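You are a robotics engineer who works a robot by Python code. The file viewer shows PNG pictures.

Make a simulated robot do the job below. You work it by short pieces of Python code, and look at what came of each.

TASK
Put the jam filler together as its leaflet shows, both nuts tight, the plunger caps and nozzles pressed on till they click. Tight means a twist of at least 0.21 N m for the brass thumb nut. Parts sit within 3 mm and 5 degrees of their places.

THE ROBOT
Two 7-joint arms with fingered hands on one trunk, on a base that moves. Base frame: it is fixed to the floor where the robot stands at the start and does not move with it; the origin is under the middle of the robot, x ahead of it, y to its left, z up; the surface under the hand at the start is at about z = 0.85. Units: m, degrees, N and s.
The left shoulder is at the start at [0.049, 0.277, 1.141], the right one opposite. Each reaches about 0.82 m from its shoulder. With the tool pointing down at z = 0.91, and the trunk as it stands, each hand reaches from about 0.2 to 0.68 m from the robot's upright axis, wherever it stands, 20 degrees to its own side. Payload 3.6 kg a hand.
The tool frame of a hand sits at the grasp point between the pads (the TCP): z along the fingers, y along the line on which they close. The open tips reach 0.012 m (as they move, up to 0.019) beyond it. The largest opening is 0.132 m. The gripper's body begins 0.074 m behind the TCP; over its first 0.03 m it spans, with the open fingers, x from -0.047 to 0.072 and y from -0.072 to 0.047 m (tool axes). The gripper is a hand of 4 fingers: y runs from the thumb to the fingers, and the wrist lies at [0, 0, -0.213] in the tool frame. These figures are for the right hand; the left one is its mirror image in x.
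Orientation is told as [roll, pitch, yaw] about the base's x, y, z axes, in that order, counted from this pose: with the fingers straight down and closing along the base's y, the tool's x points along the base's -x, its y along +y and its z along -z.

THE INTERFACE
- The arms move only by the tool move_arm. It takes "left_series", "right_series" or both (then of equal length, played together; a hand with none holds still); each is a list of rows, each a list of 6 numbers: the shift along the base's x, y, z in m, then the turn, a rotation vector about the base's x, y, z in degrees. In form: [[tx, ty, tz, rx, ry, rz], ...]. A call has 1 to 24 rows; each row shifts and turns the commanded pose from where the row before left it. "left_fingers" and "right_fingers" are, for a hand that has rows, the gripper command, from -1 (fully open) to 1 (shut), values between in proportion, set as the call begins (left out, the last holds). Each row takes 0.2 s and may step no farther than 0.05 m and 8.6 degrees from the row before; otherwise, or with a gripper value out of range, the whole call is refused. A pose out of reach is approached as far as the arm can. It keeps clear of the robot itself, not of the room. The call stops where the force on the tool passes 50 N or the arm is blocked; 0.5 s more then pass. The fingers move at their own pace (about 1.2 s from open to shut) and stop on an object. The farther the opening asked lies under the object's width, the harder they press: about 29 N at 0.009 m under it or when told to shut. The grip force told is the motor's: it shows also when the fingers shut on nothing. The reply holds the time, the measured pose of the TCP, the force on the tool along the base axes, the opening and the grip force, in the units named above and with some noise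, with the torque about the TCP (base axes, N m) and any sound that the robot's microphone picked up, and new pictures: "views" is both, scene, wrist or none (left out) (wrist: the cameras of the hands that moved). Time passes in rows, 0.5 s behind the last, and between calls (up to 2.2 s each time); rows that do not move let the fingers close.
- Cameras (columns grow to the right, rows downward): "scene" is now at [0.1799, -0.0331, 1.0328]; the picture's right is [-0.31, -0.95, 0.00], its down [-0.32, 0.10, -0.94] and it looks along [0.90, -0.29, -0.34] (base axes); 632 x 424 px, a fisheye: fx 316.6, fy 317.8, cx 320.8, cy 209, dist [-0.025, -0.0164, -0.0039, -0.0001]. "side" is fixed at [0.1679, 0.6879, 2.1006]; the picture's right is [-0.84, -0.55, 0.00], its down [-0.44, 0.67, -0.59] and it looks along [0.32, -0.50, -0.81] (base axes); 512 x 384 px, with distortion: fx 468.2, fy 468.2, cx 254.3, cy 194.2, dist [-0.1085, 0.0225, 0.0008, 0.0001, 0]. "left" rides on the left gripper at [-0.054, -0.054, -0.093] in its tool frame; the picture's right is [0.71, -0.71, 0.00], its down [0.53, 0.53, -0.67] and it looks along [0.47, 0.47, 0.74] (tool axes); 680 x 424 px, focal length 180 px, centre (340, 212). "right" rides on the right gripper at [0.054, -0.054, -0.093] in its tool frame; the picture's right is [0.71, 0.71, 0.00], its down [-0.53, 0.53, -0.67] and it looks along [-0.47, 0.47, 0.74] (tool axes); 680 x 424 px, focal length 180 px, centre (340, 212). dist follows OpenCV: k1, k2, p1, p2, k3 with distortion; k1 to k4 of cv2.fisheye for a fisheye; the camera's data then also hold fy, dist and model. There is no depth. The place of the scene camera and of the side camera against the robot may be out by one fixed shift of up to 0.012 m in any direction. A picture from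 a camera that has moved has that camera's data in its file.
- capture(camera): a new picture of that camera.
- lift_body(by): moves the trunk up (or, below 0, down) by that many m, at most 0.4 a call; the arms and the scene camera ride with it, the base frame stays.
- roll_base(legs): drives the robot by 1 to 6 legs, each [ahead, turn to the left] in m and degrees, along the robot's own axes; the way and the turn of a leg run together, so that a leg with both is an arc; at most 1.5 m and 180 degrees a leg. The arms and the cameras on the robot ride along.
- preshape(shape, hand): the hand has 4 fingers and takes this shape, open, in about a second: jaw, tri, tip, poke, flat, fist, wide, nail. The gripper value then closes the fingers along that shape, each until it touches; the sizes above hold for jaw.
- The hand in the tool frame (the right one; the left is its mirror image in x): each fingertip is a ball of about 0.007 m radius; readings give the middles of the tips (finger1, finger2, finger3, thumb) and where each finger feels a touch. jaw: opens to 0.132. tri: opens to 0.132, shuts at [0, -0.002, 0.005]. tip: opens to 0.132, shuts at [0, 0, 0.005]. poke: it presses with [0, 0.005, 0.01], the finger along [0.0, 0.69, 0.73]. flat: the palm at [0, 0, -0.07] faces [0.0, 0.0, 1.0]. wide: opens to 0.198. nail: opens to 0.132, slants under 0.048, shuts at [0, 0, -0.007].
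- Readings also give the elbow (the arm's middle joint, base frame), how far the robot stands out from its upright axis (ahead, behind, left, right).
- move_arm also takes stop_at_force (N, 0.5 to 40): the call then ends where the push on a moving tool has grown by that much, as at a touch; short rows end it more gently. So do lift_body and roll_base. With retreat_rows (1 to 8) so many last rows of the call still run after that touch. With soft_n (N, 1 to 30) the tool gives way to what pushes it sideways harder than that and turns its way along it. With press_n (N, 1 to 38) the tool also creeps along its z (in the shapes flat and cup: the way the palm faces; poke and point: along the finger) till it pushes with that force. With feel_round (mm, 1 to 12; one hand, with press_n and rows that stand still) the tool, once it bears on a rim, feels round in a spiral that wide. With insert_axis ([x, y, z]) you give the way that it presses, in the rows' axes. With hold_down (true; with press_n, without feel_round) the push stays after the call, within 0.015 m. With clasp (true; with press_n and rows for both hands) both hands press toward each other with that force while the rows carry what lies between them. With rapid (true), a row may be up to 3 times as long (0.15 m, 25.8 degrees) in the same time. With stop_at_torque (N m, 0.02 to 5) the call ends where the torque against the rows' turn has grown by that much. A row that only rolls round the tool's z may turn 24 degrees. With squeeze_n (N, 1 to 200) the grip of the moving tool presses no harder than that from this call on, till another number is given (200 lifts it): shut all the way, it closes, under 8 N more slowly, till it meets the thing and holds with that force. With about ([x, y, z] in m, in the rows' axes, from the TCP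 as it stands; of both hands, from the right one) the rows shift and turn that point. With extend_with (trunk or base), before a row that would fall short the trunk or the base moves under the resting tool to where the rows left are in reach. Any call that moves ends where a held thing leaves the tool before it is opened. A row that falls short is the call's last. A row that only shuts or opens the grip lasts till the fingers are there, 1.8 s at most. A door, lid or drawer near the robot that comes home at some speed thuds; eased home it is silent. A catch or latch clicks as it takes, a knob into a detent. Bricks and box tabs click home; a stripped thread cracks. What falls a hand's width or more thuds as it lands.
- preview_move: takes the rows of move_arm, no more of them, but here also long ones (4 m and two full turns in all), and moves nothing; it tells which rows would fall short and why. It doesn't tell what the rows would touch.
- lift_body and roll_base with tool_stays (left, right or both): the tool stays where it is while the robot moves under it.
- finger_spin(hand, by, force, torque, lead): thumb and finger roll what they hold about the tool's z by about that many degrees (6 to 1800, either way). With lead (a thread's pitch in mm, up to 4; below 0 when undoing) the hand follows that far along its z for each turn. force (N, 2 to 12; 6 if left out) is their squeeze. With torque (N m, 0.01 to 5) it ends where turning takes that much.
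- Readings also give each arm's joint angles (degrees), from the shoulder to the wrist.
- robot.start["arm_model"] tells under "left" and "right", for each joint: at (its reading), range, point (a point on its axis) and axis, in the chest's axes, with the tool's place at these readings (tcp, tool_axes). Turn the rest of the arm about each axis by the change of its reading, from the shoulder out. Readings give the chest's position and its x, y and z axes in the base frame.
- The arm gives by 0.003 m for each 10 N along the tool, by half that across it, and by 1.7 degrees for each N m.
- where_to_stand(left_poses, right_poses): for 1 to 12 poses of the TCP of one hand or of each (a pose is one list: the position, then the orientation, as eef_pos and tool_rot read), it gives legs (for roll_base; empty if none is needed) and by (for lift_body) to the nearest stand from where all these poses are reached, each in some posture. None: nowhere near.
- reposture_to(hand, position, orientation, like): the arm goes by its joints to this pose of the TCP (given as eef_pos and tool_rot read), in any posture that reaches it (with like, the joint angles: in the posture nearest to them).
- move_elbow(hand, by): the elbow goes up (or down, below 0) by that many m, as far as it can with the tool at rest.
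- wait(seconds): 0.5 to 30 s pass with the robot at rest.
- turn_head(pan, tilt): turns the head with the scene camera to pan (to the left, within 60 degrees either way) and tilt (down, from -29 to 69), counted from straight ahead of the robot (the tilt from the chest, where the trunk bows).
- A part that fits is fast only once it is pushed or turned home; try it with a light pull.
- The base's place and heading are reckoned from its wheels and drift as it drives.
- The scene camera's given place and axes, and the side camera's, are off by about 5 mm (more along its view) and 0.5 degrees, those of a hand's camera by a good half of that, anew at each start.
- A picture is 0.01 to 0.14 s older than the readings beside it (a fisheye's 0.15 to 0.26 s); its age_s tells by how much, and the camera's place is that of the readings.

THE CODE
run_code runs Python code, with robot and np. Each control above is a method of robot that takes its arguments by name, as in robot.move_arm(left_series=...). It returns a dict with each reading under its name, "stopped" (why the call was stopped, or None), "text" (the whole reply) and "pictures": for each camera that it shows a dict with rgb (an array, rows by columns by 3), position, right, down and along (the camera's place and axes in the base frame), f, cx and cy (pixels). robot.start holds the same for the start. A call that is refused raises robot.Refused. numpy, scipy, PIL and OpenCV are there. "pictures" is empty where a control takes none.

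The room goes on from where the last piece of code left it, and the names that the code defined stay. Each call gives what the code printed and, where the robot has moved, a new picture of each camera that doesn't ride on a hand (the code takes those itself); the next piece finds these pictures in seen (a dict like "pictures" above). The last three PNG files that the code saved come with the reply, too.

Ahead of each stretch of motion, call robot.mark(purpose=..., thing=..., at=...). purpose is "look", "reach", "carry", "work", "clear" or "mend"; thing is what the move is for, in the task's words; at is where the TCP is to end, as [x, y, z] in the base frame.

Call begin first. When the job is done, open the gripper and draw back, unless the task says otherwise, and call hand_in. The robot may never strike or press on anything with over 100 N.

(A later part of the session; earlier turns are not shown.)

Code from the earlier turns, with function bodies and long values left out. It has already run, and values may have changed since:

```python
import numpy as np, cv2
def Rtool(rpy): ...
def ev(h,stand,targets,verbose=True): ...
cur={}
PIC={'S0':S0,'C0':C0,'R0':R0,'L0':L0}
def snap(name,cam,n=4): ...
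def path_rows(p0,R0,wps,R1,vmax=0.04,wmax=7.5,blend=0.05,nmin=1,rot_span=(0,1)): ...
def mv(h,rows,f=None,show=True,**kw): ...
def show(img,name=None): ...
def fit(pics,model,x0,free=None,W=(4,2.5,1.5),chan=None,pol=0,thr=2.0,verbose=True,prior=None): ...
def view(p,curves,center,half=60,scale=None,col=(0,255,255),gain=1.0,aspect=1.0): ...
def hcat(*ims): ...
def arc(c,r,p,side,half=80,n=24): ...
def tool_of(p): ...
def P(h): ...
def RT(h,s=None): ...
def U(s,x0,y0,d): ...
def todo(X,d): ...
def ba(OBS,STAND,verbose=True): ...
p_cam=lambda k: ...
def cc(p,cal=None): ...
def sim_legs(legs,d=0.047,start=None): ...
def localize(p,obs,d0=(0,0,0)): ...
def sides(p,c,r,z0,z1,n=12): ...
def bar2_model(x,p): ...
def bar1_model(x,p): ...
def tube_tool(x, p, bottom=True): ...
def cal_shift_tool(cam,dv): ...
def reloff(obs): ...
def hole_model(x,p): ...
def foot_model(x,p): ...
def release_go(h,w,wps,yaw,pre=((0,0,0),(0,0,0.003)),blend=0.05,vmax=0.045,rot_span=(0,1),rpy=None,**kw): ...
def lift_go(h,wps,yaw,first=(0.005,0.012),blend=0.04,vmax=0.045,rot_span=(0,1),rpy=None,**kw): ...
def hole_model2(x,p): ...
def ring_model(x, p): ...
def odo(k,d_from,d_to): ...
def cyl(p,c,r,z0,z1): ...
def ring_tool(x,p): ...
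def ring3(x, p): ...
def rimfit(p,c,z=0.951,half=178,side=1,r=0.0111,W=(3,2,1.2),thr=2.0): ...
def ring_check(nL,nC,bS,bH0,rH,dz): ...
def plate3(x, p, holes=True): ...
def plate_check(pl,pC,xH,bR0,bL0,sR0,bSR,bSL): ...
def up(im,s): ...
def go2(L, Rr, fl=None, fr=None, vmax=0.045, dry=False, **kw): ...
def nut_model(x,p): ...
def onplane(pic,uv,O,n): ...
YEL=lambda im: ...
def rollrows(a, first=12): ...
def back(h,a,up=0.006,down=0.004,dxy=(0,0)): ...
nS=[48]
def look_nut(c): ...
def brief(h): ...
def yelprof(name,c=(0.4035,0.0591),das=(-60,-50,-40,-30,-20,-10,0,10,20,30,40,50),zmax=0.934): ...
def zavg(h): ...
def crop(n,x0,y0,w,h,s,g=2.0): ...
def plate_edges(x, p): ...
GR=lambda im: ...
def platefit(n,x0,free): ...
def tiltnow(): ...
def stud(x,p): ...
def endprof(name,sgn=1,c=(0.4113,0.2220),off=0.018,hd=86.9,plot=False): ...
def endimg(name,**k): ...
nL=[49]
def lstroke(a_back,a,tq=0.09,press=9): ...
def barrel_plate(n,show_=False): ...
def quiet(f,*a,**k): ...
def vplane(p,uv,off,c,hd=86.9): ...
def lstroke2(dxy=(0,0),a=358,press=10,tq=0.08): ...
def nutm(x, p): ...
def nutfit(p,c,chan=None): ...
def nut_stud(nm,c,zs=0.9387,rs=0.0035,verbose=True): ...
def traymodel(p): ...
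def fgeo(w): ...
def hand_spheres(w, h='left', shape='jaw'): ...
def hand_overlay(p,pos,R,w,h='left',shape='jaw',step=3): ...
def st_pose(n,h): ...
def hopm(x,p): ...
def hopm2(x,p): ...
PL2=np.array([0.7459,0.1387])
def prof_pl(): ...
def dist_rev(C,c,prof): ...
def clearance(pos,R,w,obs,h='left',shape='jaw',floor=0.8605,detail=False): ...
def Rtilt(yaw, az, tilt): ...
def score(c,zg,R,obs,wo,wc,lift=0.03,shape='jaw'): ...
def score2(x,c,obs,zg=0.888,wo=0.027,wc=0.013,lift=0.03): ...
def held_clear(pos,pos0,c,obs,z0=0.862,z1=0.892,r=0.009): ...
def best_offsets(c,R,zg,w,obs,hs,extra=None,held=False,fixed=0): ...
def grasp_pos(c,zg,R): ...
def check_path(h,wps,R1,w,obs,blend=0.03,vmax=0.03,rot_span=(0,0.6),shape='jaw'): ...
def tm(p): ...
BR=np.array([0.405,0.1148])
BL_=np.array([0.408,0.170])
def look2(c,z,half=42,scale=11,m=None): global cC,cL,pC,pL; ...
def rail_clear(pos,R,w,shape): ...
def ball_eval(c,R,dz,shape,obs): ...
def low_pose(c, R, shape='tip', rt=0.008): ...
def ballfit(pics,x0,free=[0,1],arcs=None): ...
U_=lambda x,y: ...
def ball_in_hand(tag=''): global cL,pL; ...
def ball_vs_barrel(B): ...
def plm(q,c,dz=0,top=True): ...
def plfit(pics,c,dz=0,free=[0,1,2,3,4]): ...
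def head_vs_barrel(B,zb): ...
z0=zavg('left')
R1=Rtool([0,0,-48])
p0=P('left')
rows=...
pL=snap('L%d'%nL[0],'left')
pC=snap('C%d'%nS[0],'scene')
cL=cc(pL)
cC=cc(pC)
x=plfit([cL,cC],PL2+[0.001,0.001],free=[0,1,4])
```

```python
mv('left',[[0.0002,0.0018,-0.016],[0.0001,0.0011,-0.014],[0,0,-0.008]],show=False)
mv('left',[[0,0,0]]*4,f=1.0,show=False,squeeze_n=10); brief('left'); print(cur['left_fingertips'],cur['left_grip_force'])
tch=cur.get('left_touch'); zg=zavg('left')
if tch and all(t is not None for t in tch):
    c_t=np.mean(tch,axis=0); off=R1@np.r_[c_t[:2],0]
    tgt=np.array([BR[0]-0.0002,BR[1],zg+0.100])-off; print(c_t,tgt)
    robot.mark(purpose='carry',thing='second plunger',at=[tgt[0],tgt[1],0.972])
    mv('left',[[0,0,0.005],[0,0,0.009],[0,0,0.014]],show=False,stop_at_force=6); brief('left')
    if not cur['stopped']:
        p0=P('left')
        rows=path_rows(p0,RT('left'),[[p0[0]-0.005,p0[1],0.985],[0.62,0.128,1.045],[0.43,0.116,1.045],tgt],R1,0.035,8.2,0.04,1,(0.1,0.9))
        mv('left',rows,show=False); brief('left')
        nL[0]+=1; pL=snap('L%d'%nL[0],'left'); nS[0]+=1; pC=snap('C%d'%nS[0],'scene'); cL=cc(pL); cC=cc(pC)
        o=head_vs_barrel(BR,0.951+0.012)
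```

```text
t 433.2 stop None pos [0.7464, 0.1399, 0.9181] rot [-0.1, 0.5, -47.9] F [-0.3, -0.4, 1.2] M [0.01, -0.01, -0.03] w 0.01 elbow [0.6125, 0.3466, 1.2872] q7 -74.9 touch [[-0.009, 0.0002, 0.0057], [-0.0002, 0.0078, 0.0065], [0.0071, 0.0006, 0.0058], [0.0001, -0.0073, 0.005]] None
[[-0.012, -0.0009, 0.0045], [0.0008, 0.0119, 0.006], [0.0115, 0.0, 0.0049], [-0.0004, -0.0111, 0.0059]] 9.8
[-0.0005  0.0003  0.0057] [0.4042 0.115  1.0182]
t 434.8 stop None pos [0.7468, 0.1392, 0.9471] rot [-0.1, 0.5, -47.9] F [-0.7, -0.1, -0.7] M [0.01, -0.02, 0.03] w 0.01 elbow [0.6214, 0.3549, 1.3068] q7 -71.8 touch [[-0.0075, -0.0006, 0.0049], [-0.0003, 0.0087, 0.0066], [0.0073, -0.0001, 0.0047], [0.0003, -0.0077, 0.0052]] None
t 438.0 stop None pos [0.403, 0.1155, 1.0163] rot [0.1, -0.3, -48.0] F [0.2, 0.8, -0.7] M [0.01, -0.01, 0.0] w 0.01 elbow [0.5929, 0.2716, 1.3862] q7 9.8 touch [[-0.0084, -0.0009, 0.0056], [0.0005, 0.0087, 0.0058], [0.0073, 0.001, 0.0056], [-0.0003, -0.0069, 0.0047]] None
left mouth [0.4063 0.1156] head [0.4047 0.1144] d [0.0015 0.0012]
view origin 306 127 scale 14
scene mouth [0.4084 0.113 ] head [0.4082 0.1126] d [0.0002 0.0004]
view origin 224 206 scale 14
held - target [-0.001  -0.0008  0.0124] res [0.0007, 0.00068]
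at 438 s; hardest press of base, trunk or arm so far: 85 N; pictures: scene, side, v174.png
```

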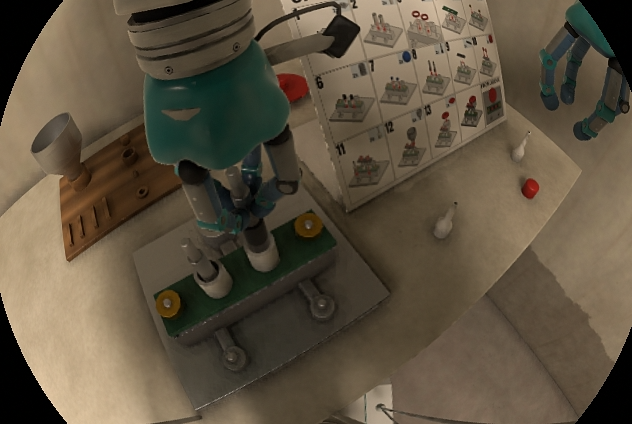

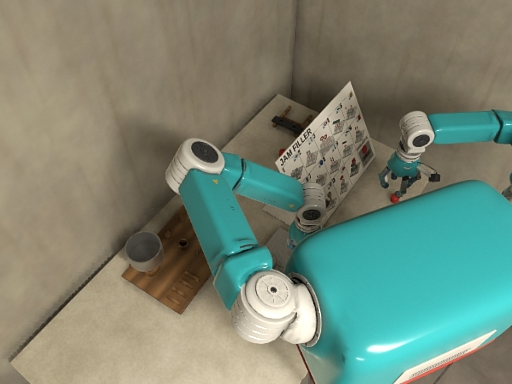

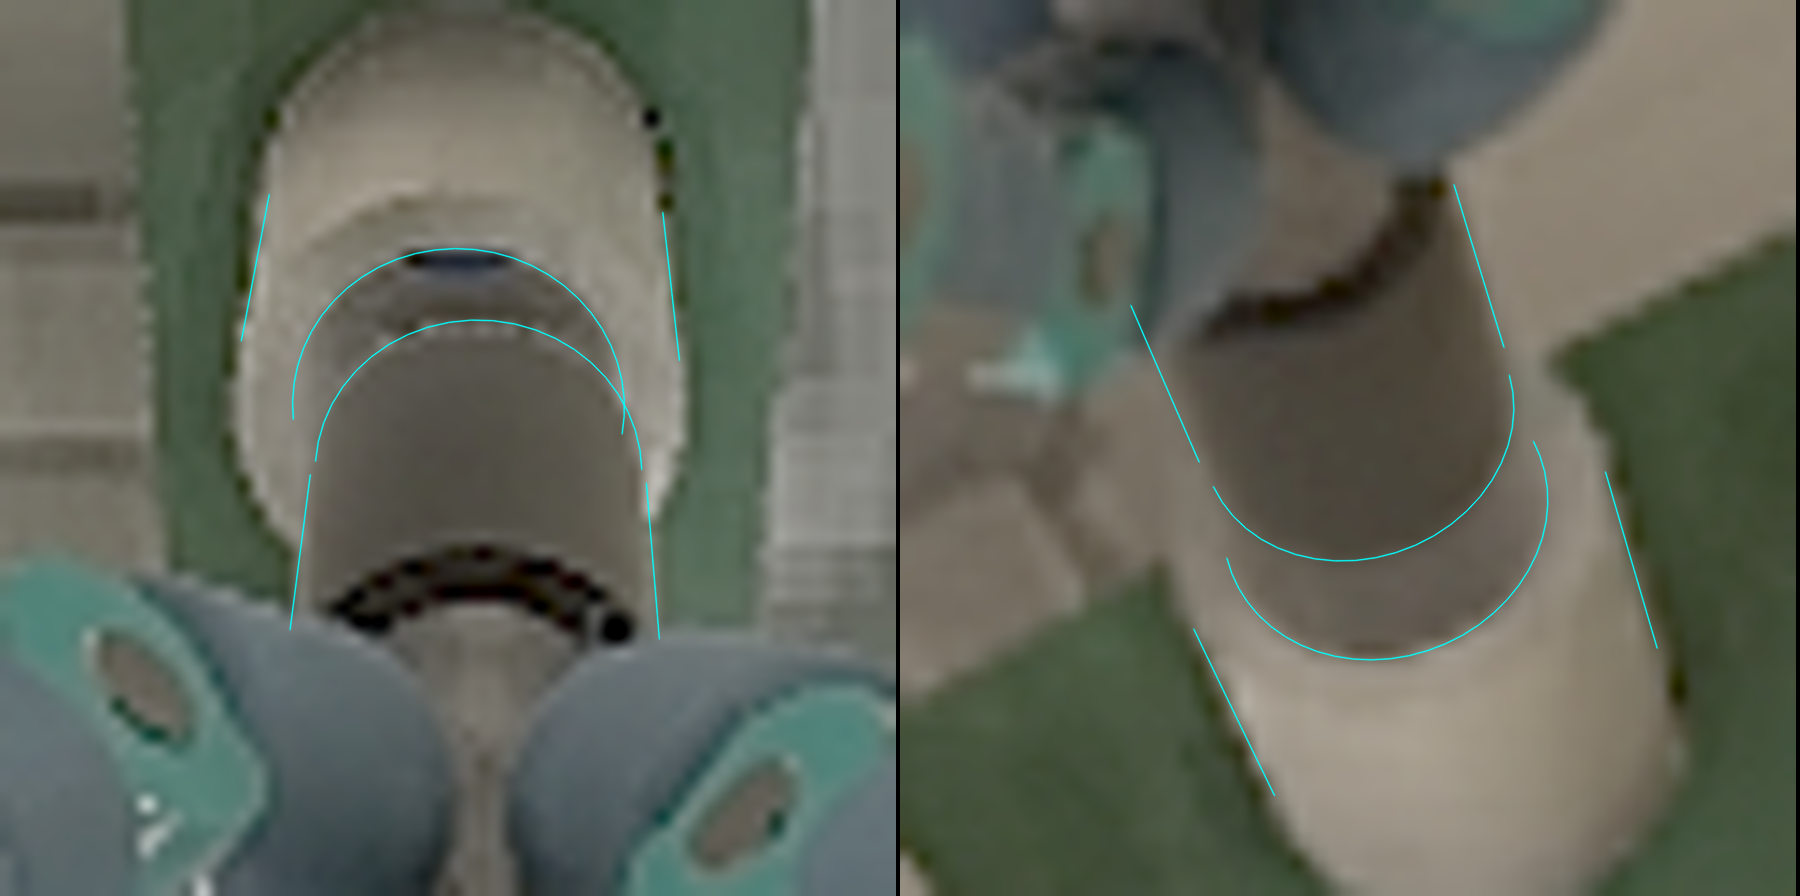

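```python
z0=zavg('left')
mv('left',[[0.0013,0.0006,-0.005]]+[[0,0,-0.004]]*3+[[0,0,-0.005]]*5+[[0,0,-0.002]]*5,show=False,stop_at_force=3); brief('left'); print(z0,zavg('left'),z0-zavg('left'),zavg('left')-zg)
look2(BR,0.965,half=70,scale=6)
```

```text
t 439.3 stop stopped in row 4 (left hand): the force on the tool changed by as much as was asked; the commanded pose now lies on the row's line, as far along as the tool got pos [0.4042, 0.1145, 1.0089] rot [0.1, -0.3, -48.0] F [0.0, 0.6, 0.0] M [-0.02, 0.02, 0.02] w 0.0099 elbow [0.5926, 0.2718, 1.377] q7 9.5 touch [[-0.0077, -0.0003, 0.005], [-0.0002, 0.0067, 0.0066], [0.0071, -0.0001, 0.0043], [-0.0001, -0.0067, 0.0047]] None
1.0168072495805236 1.0089245434183973 0.007882706162126274 0.09068544702262393
view origin 271 97 scale 6
view origin 184 165 scale 6
at 439 s; hardest press of base, trunk or arm so far: 85 N; pictures: scene, side, v175.png
```

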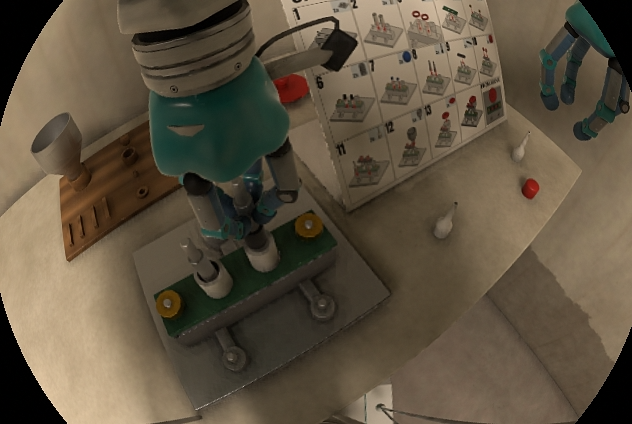

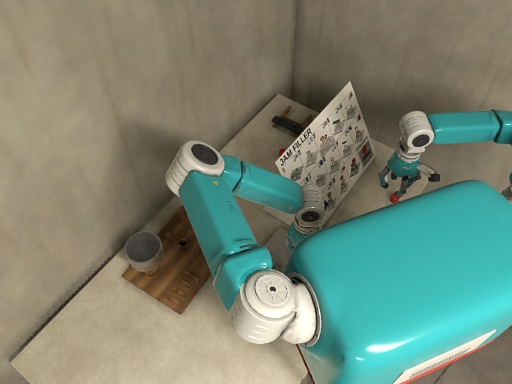

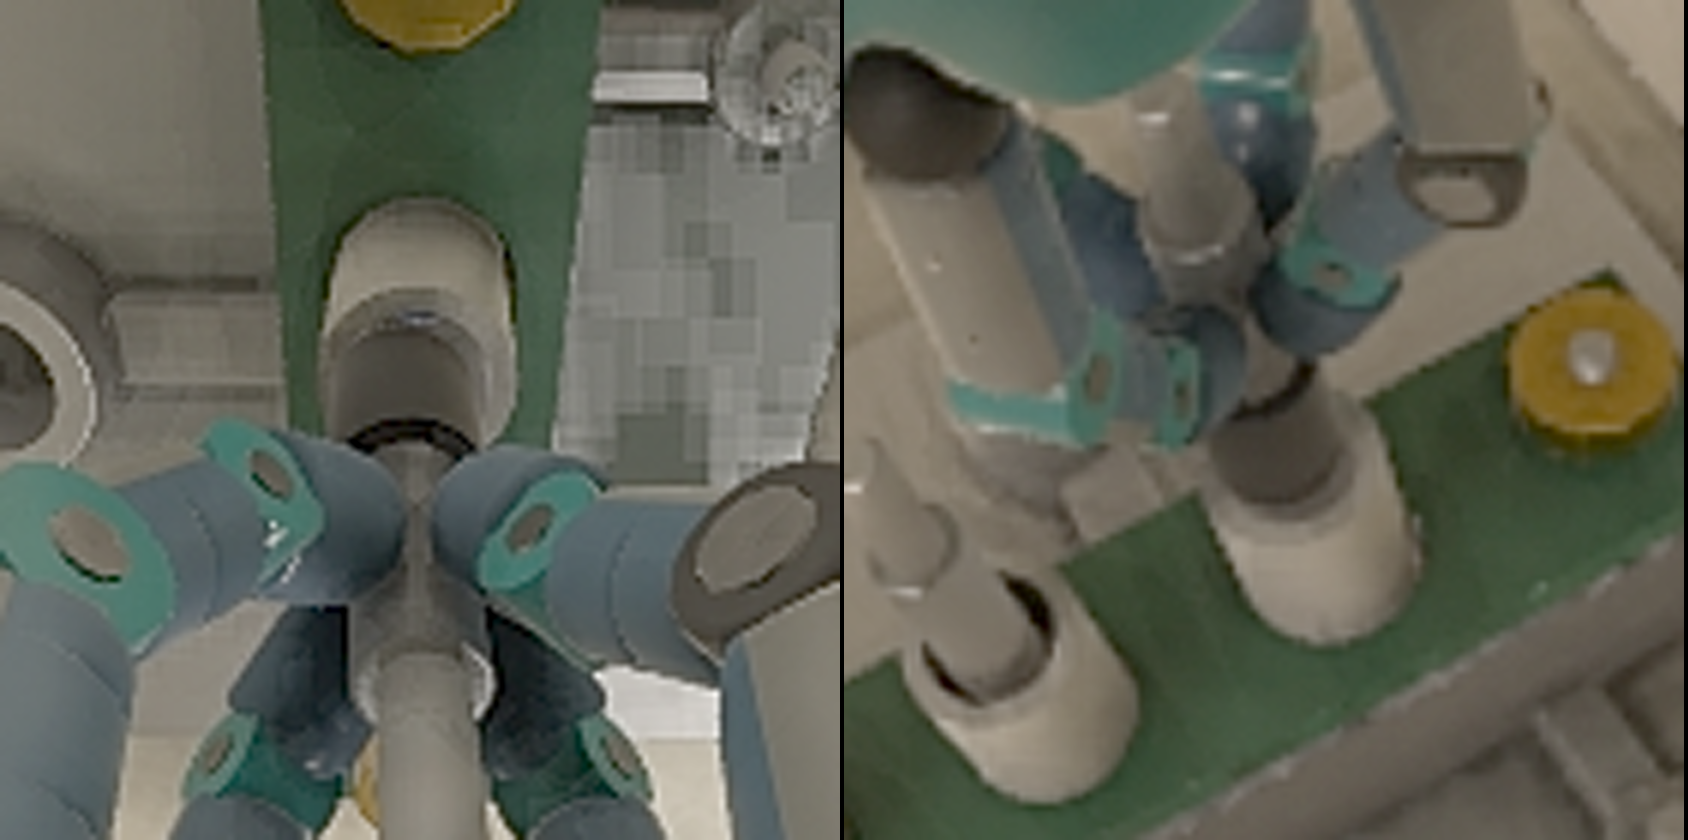

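```python
show(hcat(view(cL,[],[*BR,0.96],half=32,scale=14,gain=2.0),view(cC,[],[BR[0]+0.003,BR[1]-0.002,0.96],half=32,scale=14,gain=2.0)))
o=head_vs_barrel(BR,0.9535)
```

```text
view origin 309 132 scale 14
view origin 224 205 scale 14
left mouth [0.4066 0.1155] head [0.4066 0.1135] d [-0.0001  0.002 ]
view origin 307 132 scale 14
scene mouth [0.4094 0.1129] head [0.4071 0.1134] d [ 0.0023 -0.0005]
view origin 224 205 scale 14
held - target [ 0.0002 -0.     -0.0017] res [2e-05, 2e-05]
at 439 s; hardest press of base, trunk or arm so far: 85 N; pictures: v176.png, v177.png
```

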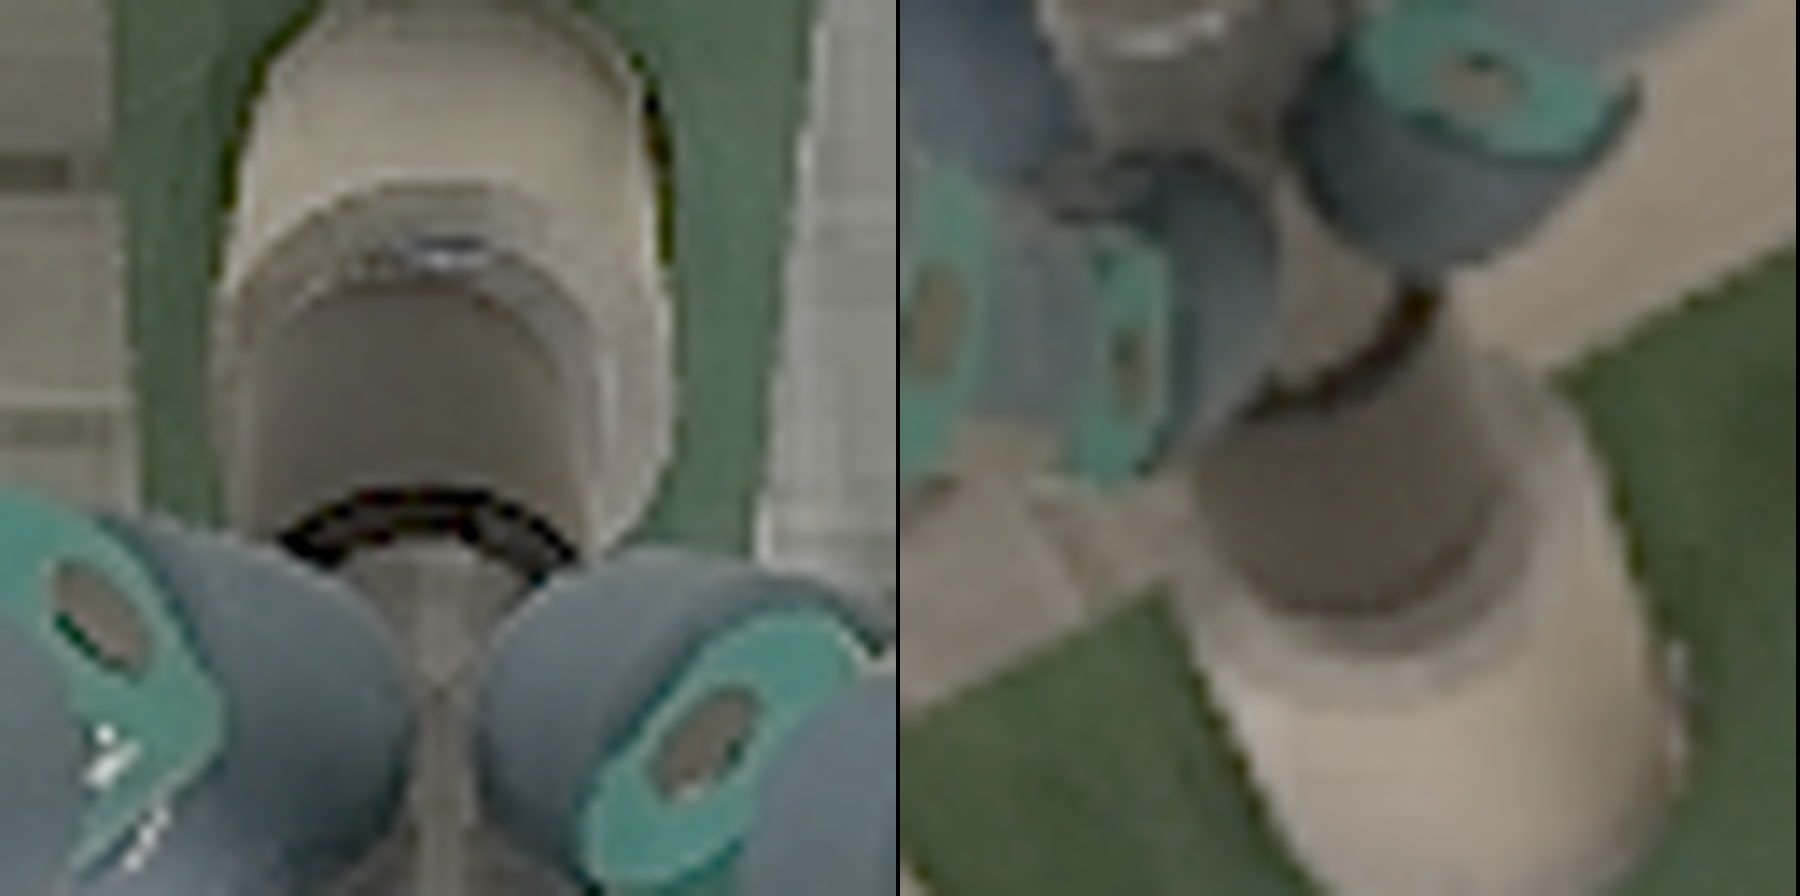

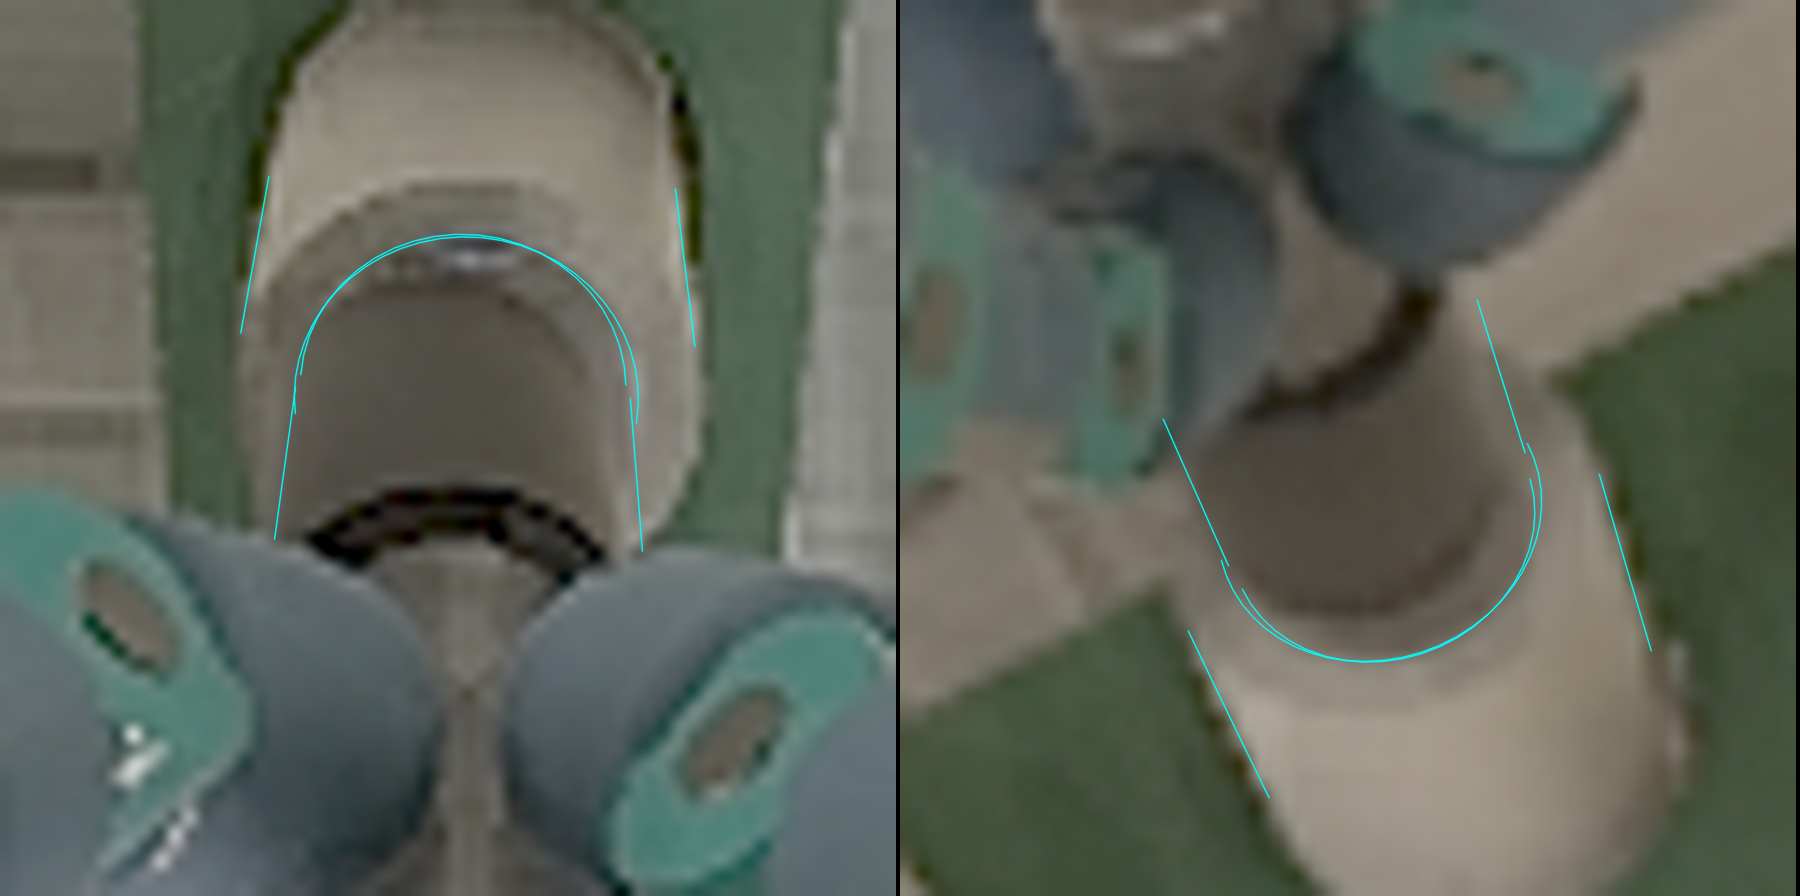

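```python
robot.mark(purpose='mend',thing='second plunger',at=[0.404,0.1145,0.972])
mv('left',[[-0.0008,-0.0005,0.0012],[-0.0011,-0.0008,0]],show=False); brief('left')
nL[0]+=1; pL=snap('L%d'%nL[0],'left'); nS[0]+=1; pC=snap('C%d'%nS[0],'scene'); cL=cc(pL); cC=cc(pC)
show(hcat(view(cL,[],[*BR,0.96],half=32,scale=14,gain=2.0),view(cC,[],[BR[0]+0.003,BR[1]-0.002,0.96],half=32,scale=14,gain=2.0)))
```

```text
t 440.2 stop None pos [0.4032, 0.1142, 1.0085] rot [0.1, -0.3, -48.0] F [0.1, -1.2, 0.0] M [-0.01, -0.02, 0.01] w 0.01 elbow [0.5911, 0.2687, 1.3811] q7 9.8 touch [[-0.0074, -0.0001, 0.0049], [0.0008, 0.0074, 0.0046], [0.0068, -0.0001, 0.0055], [0.0, -0.007, 0.0056]] None
view origin 306 134 scale 14
view origin 224 205 scale 14
at 440 s; hardest press of base, trunk or arm so far: 85 N; pictures: scene, side, v178.png
```

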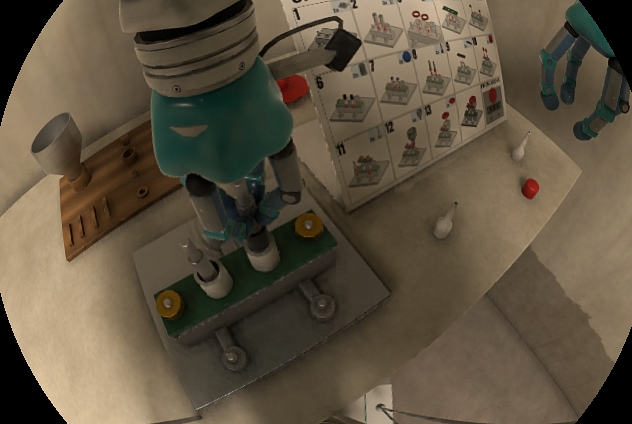

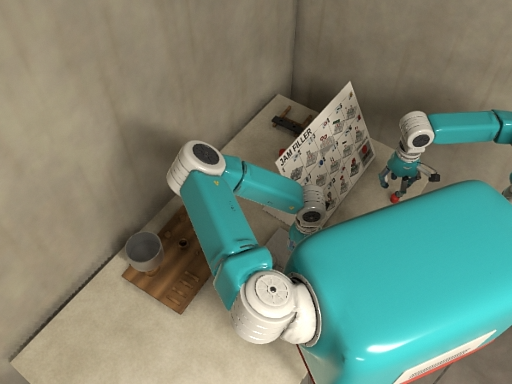

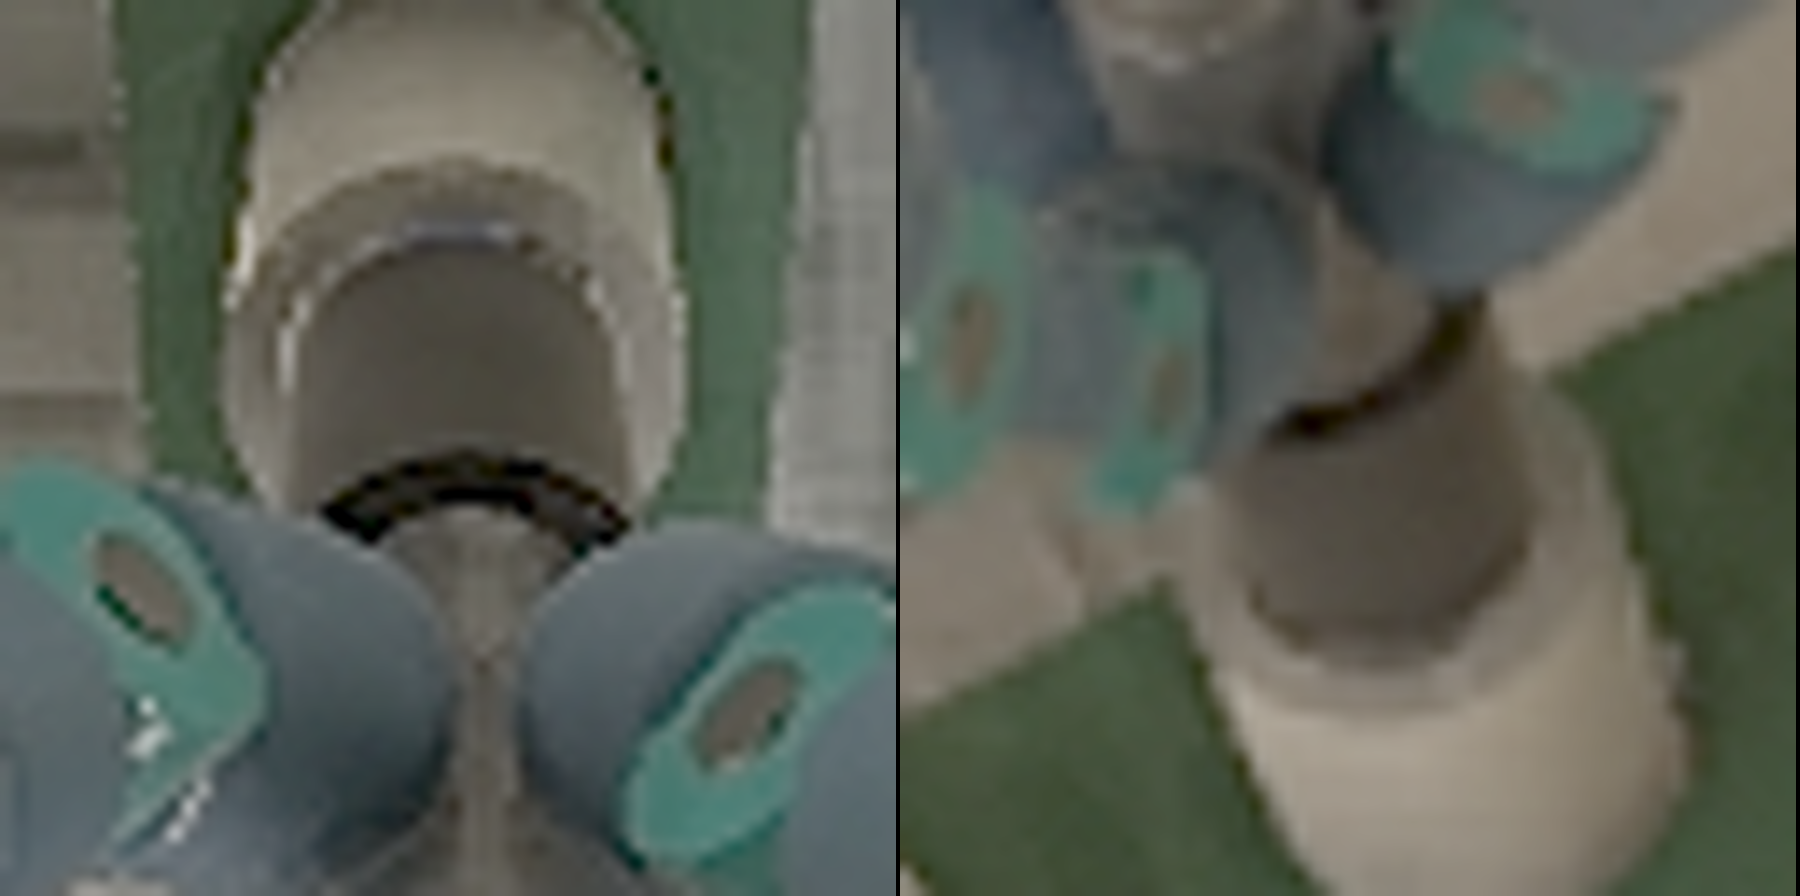

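```python
robot.mark(purpose='carry',thing='second plunger',at=[0.4045,0.115,0.971])
mv('left',[[0.0002,0,-0.002],[0,0,-0.003],[0.0005,0.0003,-0.004],[0.0006,0.0004,-0.005],[0.0003,0.0002,-0.005]]+[[0,0,-0.005]]*3+[[0,0,-0.002]]*5,show=False,stop_at_force=3); brief('left'); print(zavg('left'),zavg('left')-zg)
look2(BR,0.965,half=70,scale=6)
```

```text
t 443.1 stop stopped in row 12 (left hand): the force on the tool changed by as much as was asked; the commanded pose now lies on the row's line, as far along as the tool got pos [0.4042, 0.1141, 0.9713] rot [-0.1, -0.3, -48.0] F [-0.7, 1.4, 2.3] M [-0.02, 0.01, -0.01] w 0.0103 elbow [0.5896, 0.2662, 1.35] q7 9.7 touch [[-0.008, -0.0007, 0.0061], [0.0002, 0.0075, 0.0049], [0.0073, -0.0006, 0.005], [0.0001, -0.0076, 0.0058]] None
0.9717007356542133 0.05346163925843994
view origin 268 123 scale 6
view origin 184 165 scale 6
at 443 s; hardest press of base, trunk or arm so far: 85 N; pictures: scene, side, v179.png
```

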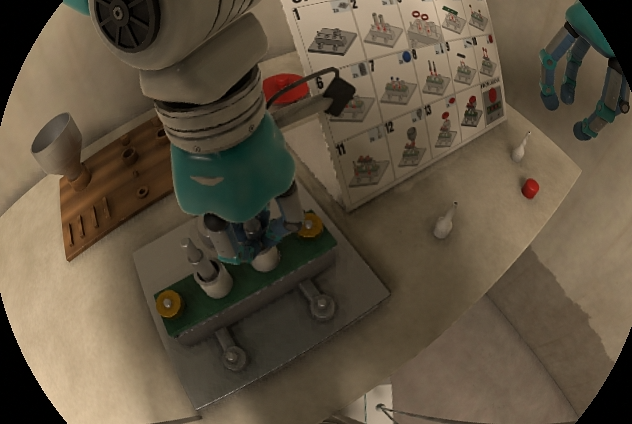

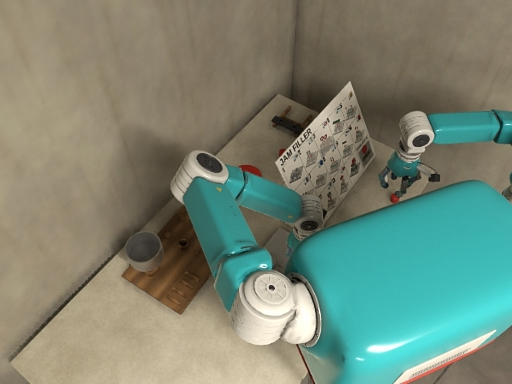

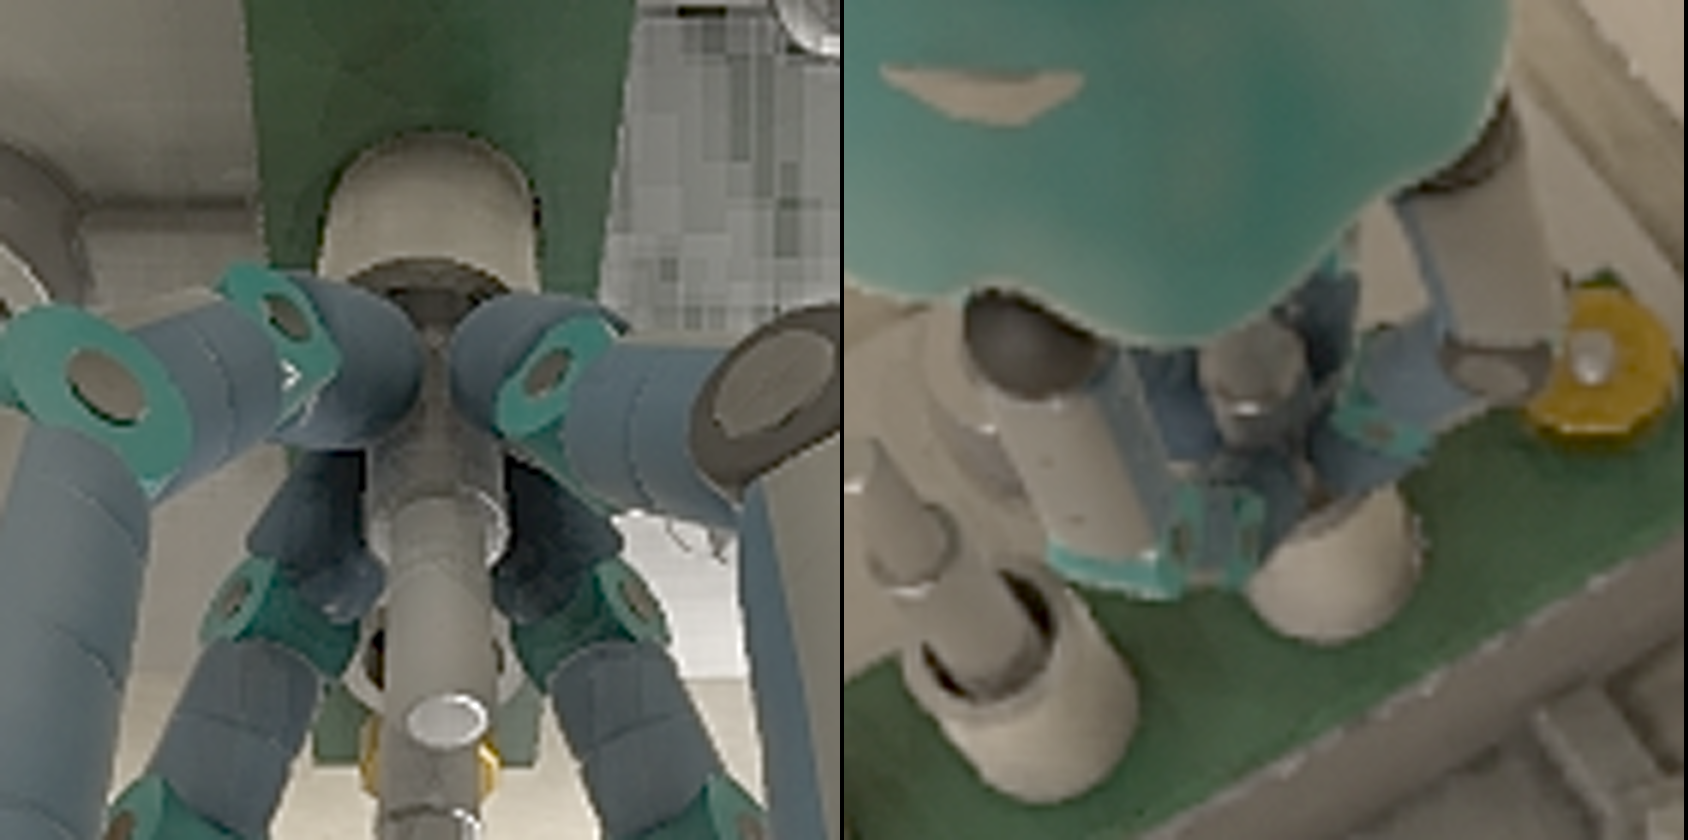

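```python
robot.mark(purpose='clear',thing='second plunger',at=[0.41,0.118,1.04])
release_go('left',0.036,[[None,None,1.03],[0.415,0.12,1.05]],-48,pre=((0,0,0),(0,0,0),(0,0,0.006)),vmax=0.03,blend=0.015,show=False); brief('left')
```

```text
t 445.9 stop None pos [0.4148, 0.1192, 1.0498] rot [-0.1, 0.3, -47.8] F [0.2, 0.4, 0.3] M [-0.01, -0.01, 0.0] w 0.0348 elbow [0.5982, 0.2845, 1.4071] q7 6.4 touch None None
at 446 s; hardest press of base, trunk or arm so far: 85 N; pictures: scene, side
```

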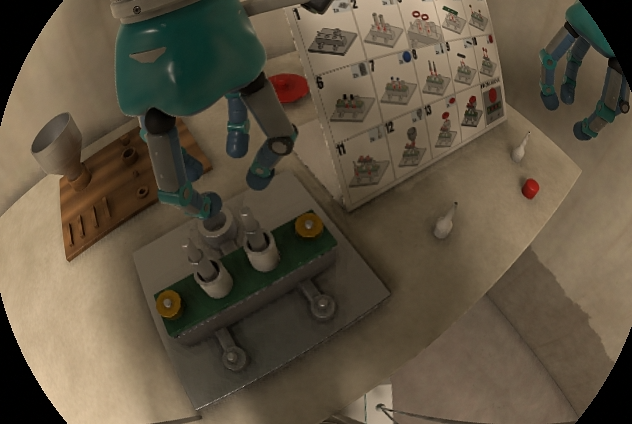

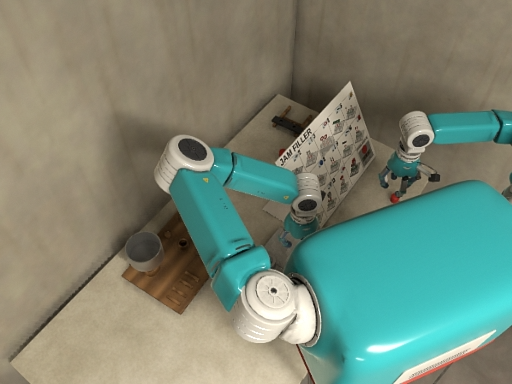

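```python
TR={'yoke':[0.7365,-0.3855,0.875],'cap2':[0.685,-0.265,0.872],'lid':[0.735,-0.105,0.882],'cap1':[0.277,-0.30,0.872],'noz1':[0.331,-0.105,0.875],'noz2':[0.335,-0.353,0.875],
    'yokeP':[0.407,0.142,0.99],'capL':[0.408,0.17,1.02],'pinR':[0.341,0.091,0.905],'pinL':[0.346,0.201,0.905],'lidP':[0.498,0.136,1.04]}
TL={'hopP':[0.498,0.136,1.0],'hopT':[0.78,0.33,0.985],'pinL':[0.346,0.201,0.905],'noz1':[0.331,-0.105,0.875]}
for st in [(0.13,-0.06,32,0.25),(0.13,0.0,36,0.25),(0.14,0.05,45,0.25),(0.12,-0.06,20,0.22)]:
    print(st); ev('right',st,TR); ev('left',st,TL)
print([k for k in PIC])
```

```text
t hopT     err 0.1774 margin   7.6 leaf 0.288 body 0.137 wall 0.82 [ 79.  -3. -79.  10. -93.  66. -63.] [0.31 0.25 1.29]
  left pinL     err 0.0000 margin  41.8 leaf 0.212 body 0.141 wall 0.82 [  63.   30.  -97.  102. -122.   66.    4.] [0.2  0.42 1.25]
  left noz1     err 0.0000 margin   2.6 leaf 0.072 body 0.032 wall 0.51 [  56.  -20. -102.   69. -126.   74.   21.] [0.26 0.16 1.18]
(0.13, 0.0, 36, 0.25)
  right yoke     err 0.0000 margin  63.4 leaf 0.044 body 0.330 wall 0.20 [  11.   78.  -53.   65.   97.  -45. -108.] [ 0.53 -0.42  1.29]
  right cap2     err 0.0000 margin  55.1 leaf 0.026 body 0.316 wall 0.21 [ 19.  78. -62.  89.  75. -45. -72.] [ 0.55 -0.41  1.29]
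  right lid      err 0.0000 margin  55.0 leaf 0.047 body 0.273 wall 0.32 [ 37.  59. -64.  76.  72. -60. -65.] [ 0.59 -0.3   1.25]
  right cap1     err 0.0000 margin  13.3 leaf 0.106 body 0.128 wall 0.15 [-13.  71. -90. 131. -17. -60.   4.] [ 0.44 -0.47  1.25]
  right noz1     err 0.0000 margin  13.6 leaf 0.010 body 0.061 wall 0.30 [ 22.  47. -94. 130.  16. -82.   7.] [ 0.52 -0.32  1.16]
  right noz2     err 0.0000 margin  16.7 leaf 0.056 body 0.189 wall 0.13 [-16.  83. -82. 127. -14. -44.   4.] [ 0.46 -0.49  1.31]
  right yokeP    err 0.0000 margin  34.4 leaf 0.100 body 0.093 wall 0.42 [ 72.  26. -92. 110.  66. -75.  12.] [ 0.59 -0.06  1.29]
  right capL     err 0.0000 margin  37.5 leaf 0.134 body 0.096 wall 0.42 [ 78.  24. -91. 106.  73. -75.  11.] [ 0.59 -0.04  1.32]
  right pinR     err 0.0000 margin  34.3 leaf 0.028 body 0.074 wall 0.42 [ 55.  20. -97. 110.  47. -78.  18.] [ 0.55 -0.09  1.2 ]
  right pinL     err 0.0000 margin  29.7 leaf 0.063 body 0.112 wall 0.42 [ 62.   7. -92.  85.  58. -74.   7.] [ 0.51 -0.02  1.21]
  right lidP     err 0.0000 margin  35.2 leaf 0.129 body 0.164 wall 0.42 [ 76.  39. -87. 109.  76. -75.  -3.] [ 0.63 -0.11  1.33]
  left hopP     err 0.0000 margin  20.3 leaf 0.122 body 0.115 wall 0.76 [ 84.  -3. -92.  64. -96.  70.  -5.] [0.3  0.32 1.31]
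  left hopT     err 0.2066 margin  16.5 leaf 0.300 body 0.126 wall 0.87 [  79.   -7.  -78.   19. -102.   72.  -49.] [0.3  0.3  1.29]
  left pinL     err 0.0000 margin  40.7 leaf 0.212 body 0.126 wall 0.82 [  67.   18. -101.   97. -120.   66.   13.] [0.22 0.43 1.25]
  left noz1     err 0.1225 margin   0.0 leaf 0.072 body 0.018 wall 0.52 [  44.  -23.  -99.   54. -136.   78.   16.] [0.21 0.2  1.15]
(0.14, 0.05, 45, 0.25)
  right yoke     err 0.0000 margin  48.4 leaf 0.056 body 0.337 wall 0.23 [ -18.   80.  -35.   63.  112.  -38. -132.] [ 0.55 -0.37  1.31]
  right cap2     err 0.0000 margin  51.6 leaf 0.045 body 0.344 wall 0.28 [  4.  90. -68.  92.  85. -24. -83.] [ 0.59 -0.34  1.35]
  right lid      err 0.0000 margin  54.6 leaf 0.073 body 0.313 wall 0.34 [ 21.  77. -61.  89.  75. -48. -70.] [ 0.62 -0.28  1.29]
  right cap1     err 0.0000 margin  21.9 leaf 0.106 body 0.142 wall 0.22 [-23.  70. -95. 122. -35. -56.  16.] [ 0.48 -0.4   1.26]
  right noz1     err 0.0000 margin   9.9 leaf 0.010 body 0.073 wall 0.33 [  4.  55. -92. 134.   0. -79.   2.] [ 0.53 -0.29  1.17]
  right noz2     err 0.0000 margin  26.3 leaf 0.056 body 0.206 wall 0.22 [-25.  81. -90. 118. -41. -43.  24.] [ 0.51 -0.4   1.31]
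  right yokeP    err 0.0000 margin  16.3 leaf 0.100 body 0.074 wall 0.50 [ 66.  38. -94. 128.  57. -78.  17.] [ 0.64 -0.01  1.28]
  right capL     err 0.0000 margin  18.1 leaf 0.141 body 0.078 wall 0.51 [ 73.  37. -93. 126.  65. -76.  17.] [0.64 0.02 1.31]
  right pinR     err 0.0000 margin  20.6 leaf 0.006 body 0.040 wall 0.50 [  47.   30. -100.  123.   37.  -82.   21.] [ 0.59 -0.04  1.18]
  right pinL     err 0.0000 margin  38.4 leaf 0.057 body 0.096 wall 0.50 [ 57.  19. -95. 104.  51. -77.  14.] [0.57 0.04 1.2 ]
  right lidP     err 0.0000 margin  15.2 leaf 0.129 body 0.131 wall 0.51 [ 67.  56. -85. 129.  68. -76.  -0.] [ 0.67 -0.08  1.33]
  left hopP     err 0.0000 margin   2.4 leaf 0.122 body 0.044 wall 0.76 [ 87. -21. -91.  49. -94.  72.  -3.] [0.28 0.3  1.31]
  left hopT     err 0.2253 margin   9.0 leaf 0.303 body 0.088 wall 0.90 [  81.  -14.  -82.   25. -100.   69.  -35.] [0.27 0.34 1.29]
  left pinL     err 0.0000 margin  26.4 leaf 0.212 body 0.086 wall 0.82 [  70.    3. -102.   90. -118.   67.   19.] [0.21 0.42 1.24]
  left noz1     err 0.2352 margin   0.0 leaf 0.072 body 0.035 wall 0.52 [  25.  -23. -102.   48. -151.   84.   15.] [0.13 0.22 1.11]
(0.12, -0.06, 20, 0.22)
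  right yoke     err 0.0000 margin  51.9 leaf 0.001 body 0.270 wall 0.16 [ 41.  58. -59.  57.  80. -63. -86.] [ 0.49 -0.46  1.22]
  right cap2     err 0.0000 margin  50.7 leaf -0.013 body 0.258 wall 0.17 [ 44.  54. -66.  76.  71. -64. -59.] [ 0.5  -0.45  1.22]
  right lid      err 0.0000 margin  40.1 leaf 0.004 body 0.184 wall 0.31 [ 60.  27. -68.  42.  73. -68. -64.] [ 0.53 -0.28  1.21]
  right cap1     err 0.0000 margin   4.2 leaf 0.106 body 0.068 wall 0.06 [  8.  65. -87. 140.   9. -75.  -1.] [ 0.36 -0.56  1.19]
  right noz1     err 0.0000 margin  21.6 leaf 0.026 body 0.046 wall 0.29 [ 48.  31. -99. 122.  38. -81.  19.] [ 0.5  -0.33  1.15]
  right noz2     err 0.0000 margin   7.1 leaf 0.056 body 0.121 wall 0.03 [  5.  78. -75. 137.  19. -61. -11.] [ 0.36 -0.59  1.25]
  right yokeP    err 0.0000 margin  26.0 leaf 0.127 body 0.103 wall 0.32 [ 83.   3. -89.  81.  79. -74.   5.] [ 0.5  -0.12  1.29]
  right capL     err 0.0000 margin  22.8 leaf 0.154 body 0.105 wall 0.32 [ 89.  -0. -88.  75.  85. -75.   3.] [ 0.49 -0.1   1.31]
  right pinR     err 0.0000 margin  25.0 leaf 0.075 body 0.074 wall 0.31 [ 67.   2. -94.  89.  62. -76.  16.] [ 0.48 -0.15  1.2 ]
  right pinL     err 0.0000 margin   4.4 leaf 0.152 body 0.053 wall 0.32 [ 71. -19. -89.  51.  69. -72.  -2.] [ 0.4  -0.07  1.21]
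  right lidP     err 0.0000 margin  33.8 leaf 0.129 body 0.163 wall 0.32 [ 88.  11. -86.  75.  87. -76.  -9.] [ 0.52 -0.14  1.32]
  left hopP     err 0.0000 margin  44.0 leaf 0.122 body 0.190 wall 0.76 [ 81.  27. -90.  91. -98.  71.  -9.] [0.34 0.36 1.31]
  left hopT     err 0.1371 margin   2.1 leaf 0.288 body 0.155 wall 0.84 [ 80.   5. -73.   4. -96.  74. -77.] [0.37 0.25 1.28]
  left pinL     err 0.0000 margin  27.9 leaf 0.212 body 0.124 wall 0.82 [  60.   44.  -94.  116. -125.   70.    3.] [0.24 0.45 1.23]
  left noz1     err 0.0000 margin  10.5 leaf 0.072 body 0.043 wall 0.52 [  67.  -12. -102.   80. -119.   72.   24.] [0.33 0.17 1.19]
['S0', 'C0', 'R0', 'L0', 'C1', 'C2', 'R1', 'L1', 'S1', 'R2', 'R3', 'R4', 'R5', 'R6', 'R7', 'S2', 'L2', 'C3', 'C4', 'S3', 'C5', 'R8', 'L3', 'S4', 'R9', 'C6', 'R10', 'C7', 'C8', 'R11', 'R12', 'C9', 'R13', 'C10', 'C11', 'L4', 'L5', 'C12', 'L6', 'L7', 'L8', 'C13', 'L9', 'C14', 'L10', 'C15', 'L11', 'C16', 'L12', 'L13', 'C17', 'L14', 'C18', 'L15', 'C19', 'L16', 'C20', 'L17', 'C21', 'L18', 'L19', 'L20', 'L21', 'C22', 'L22', 'L23', 'L24', 'L25', 'C23', 'L26', 'C24', 'L27', 'C25', 'L28', 'C26', 'L29', 'L30', 'L31', 'C27', 'L32', 'C28', 'L33', 'C29', 'L34', 'C30', 'L35', 'L36', 'L37', 'C31', 'L38', 'C32', 'L39', 'C33', 'L40', 'C34', 'C35', 'L41', 'C36', 'S5', 'L42', 'R14', 'L43', 'C37', 'R15', 'C38', 'R16', 'C39', 'C40', 'R17', 'C41', 'R18', 'C42', 'R19', 'C43', 'R20', 'C44', 'R21', 'R22', 'C45', 'R23', 'C46', 'R24', 'C47', 'R25', 'C48', 'C49', 'C50', 'C51', 'C52', 'C53', 'R26', 'C54', 'C55', 'C56', 'R27', 'C57', 'L44', 'C58', 'L45', 'L46', 'C59', 'L47', 'C60', 'L48', 'C61', 'L49', 'L50', 'C62', 'L51', 'C63', 'L52', 'C64', 'R28', 'L53', 'C65', 'L54', 'C66', 'R29', 'L55', 'C67', 'C68', 'R30', 'C69', 'L56', 'C70', 'R31', 'R32', 'C71', 'R33', 'C72',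 'R34', 'C73', 'C74', 'C75', 'L57', 'L58', 'C76', 'L59', 'L60', 'L61', 'C77', 'L62', 'C78', 'C79', 'L63', 'L64', 'C80', 'L65', 'C81', 'C82', 'L66', 'C83', 'L67', 'C84', 'L68', 'C85', 'L69', 'C86', 'S6', 'L70', 'C87', 'L71', 'C88', 'L72', 'C89', 'L73', 'L74', 'C90', 'L75', 'C91', 'L76', 'L77', 'L78', 'L79', 'C92', 'L80', 'C93', 'L81', 'L82', 'C94', 'L83', 'L84', 'L85', 'C95', 'L86', 'L87', 'C96', 'L88', 'C97', 'L89', 'C98', 'L90', 'C99', 'L91', 'C100', 'L92', 'C101', 'L93', 'C102', 'L94', 'C103', 'L95', 'C104']
at 446 s; hardest press of base, trunk or arm so far: 85 N; pictures: none, as the robot has not moved
```

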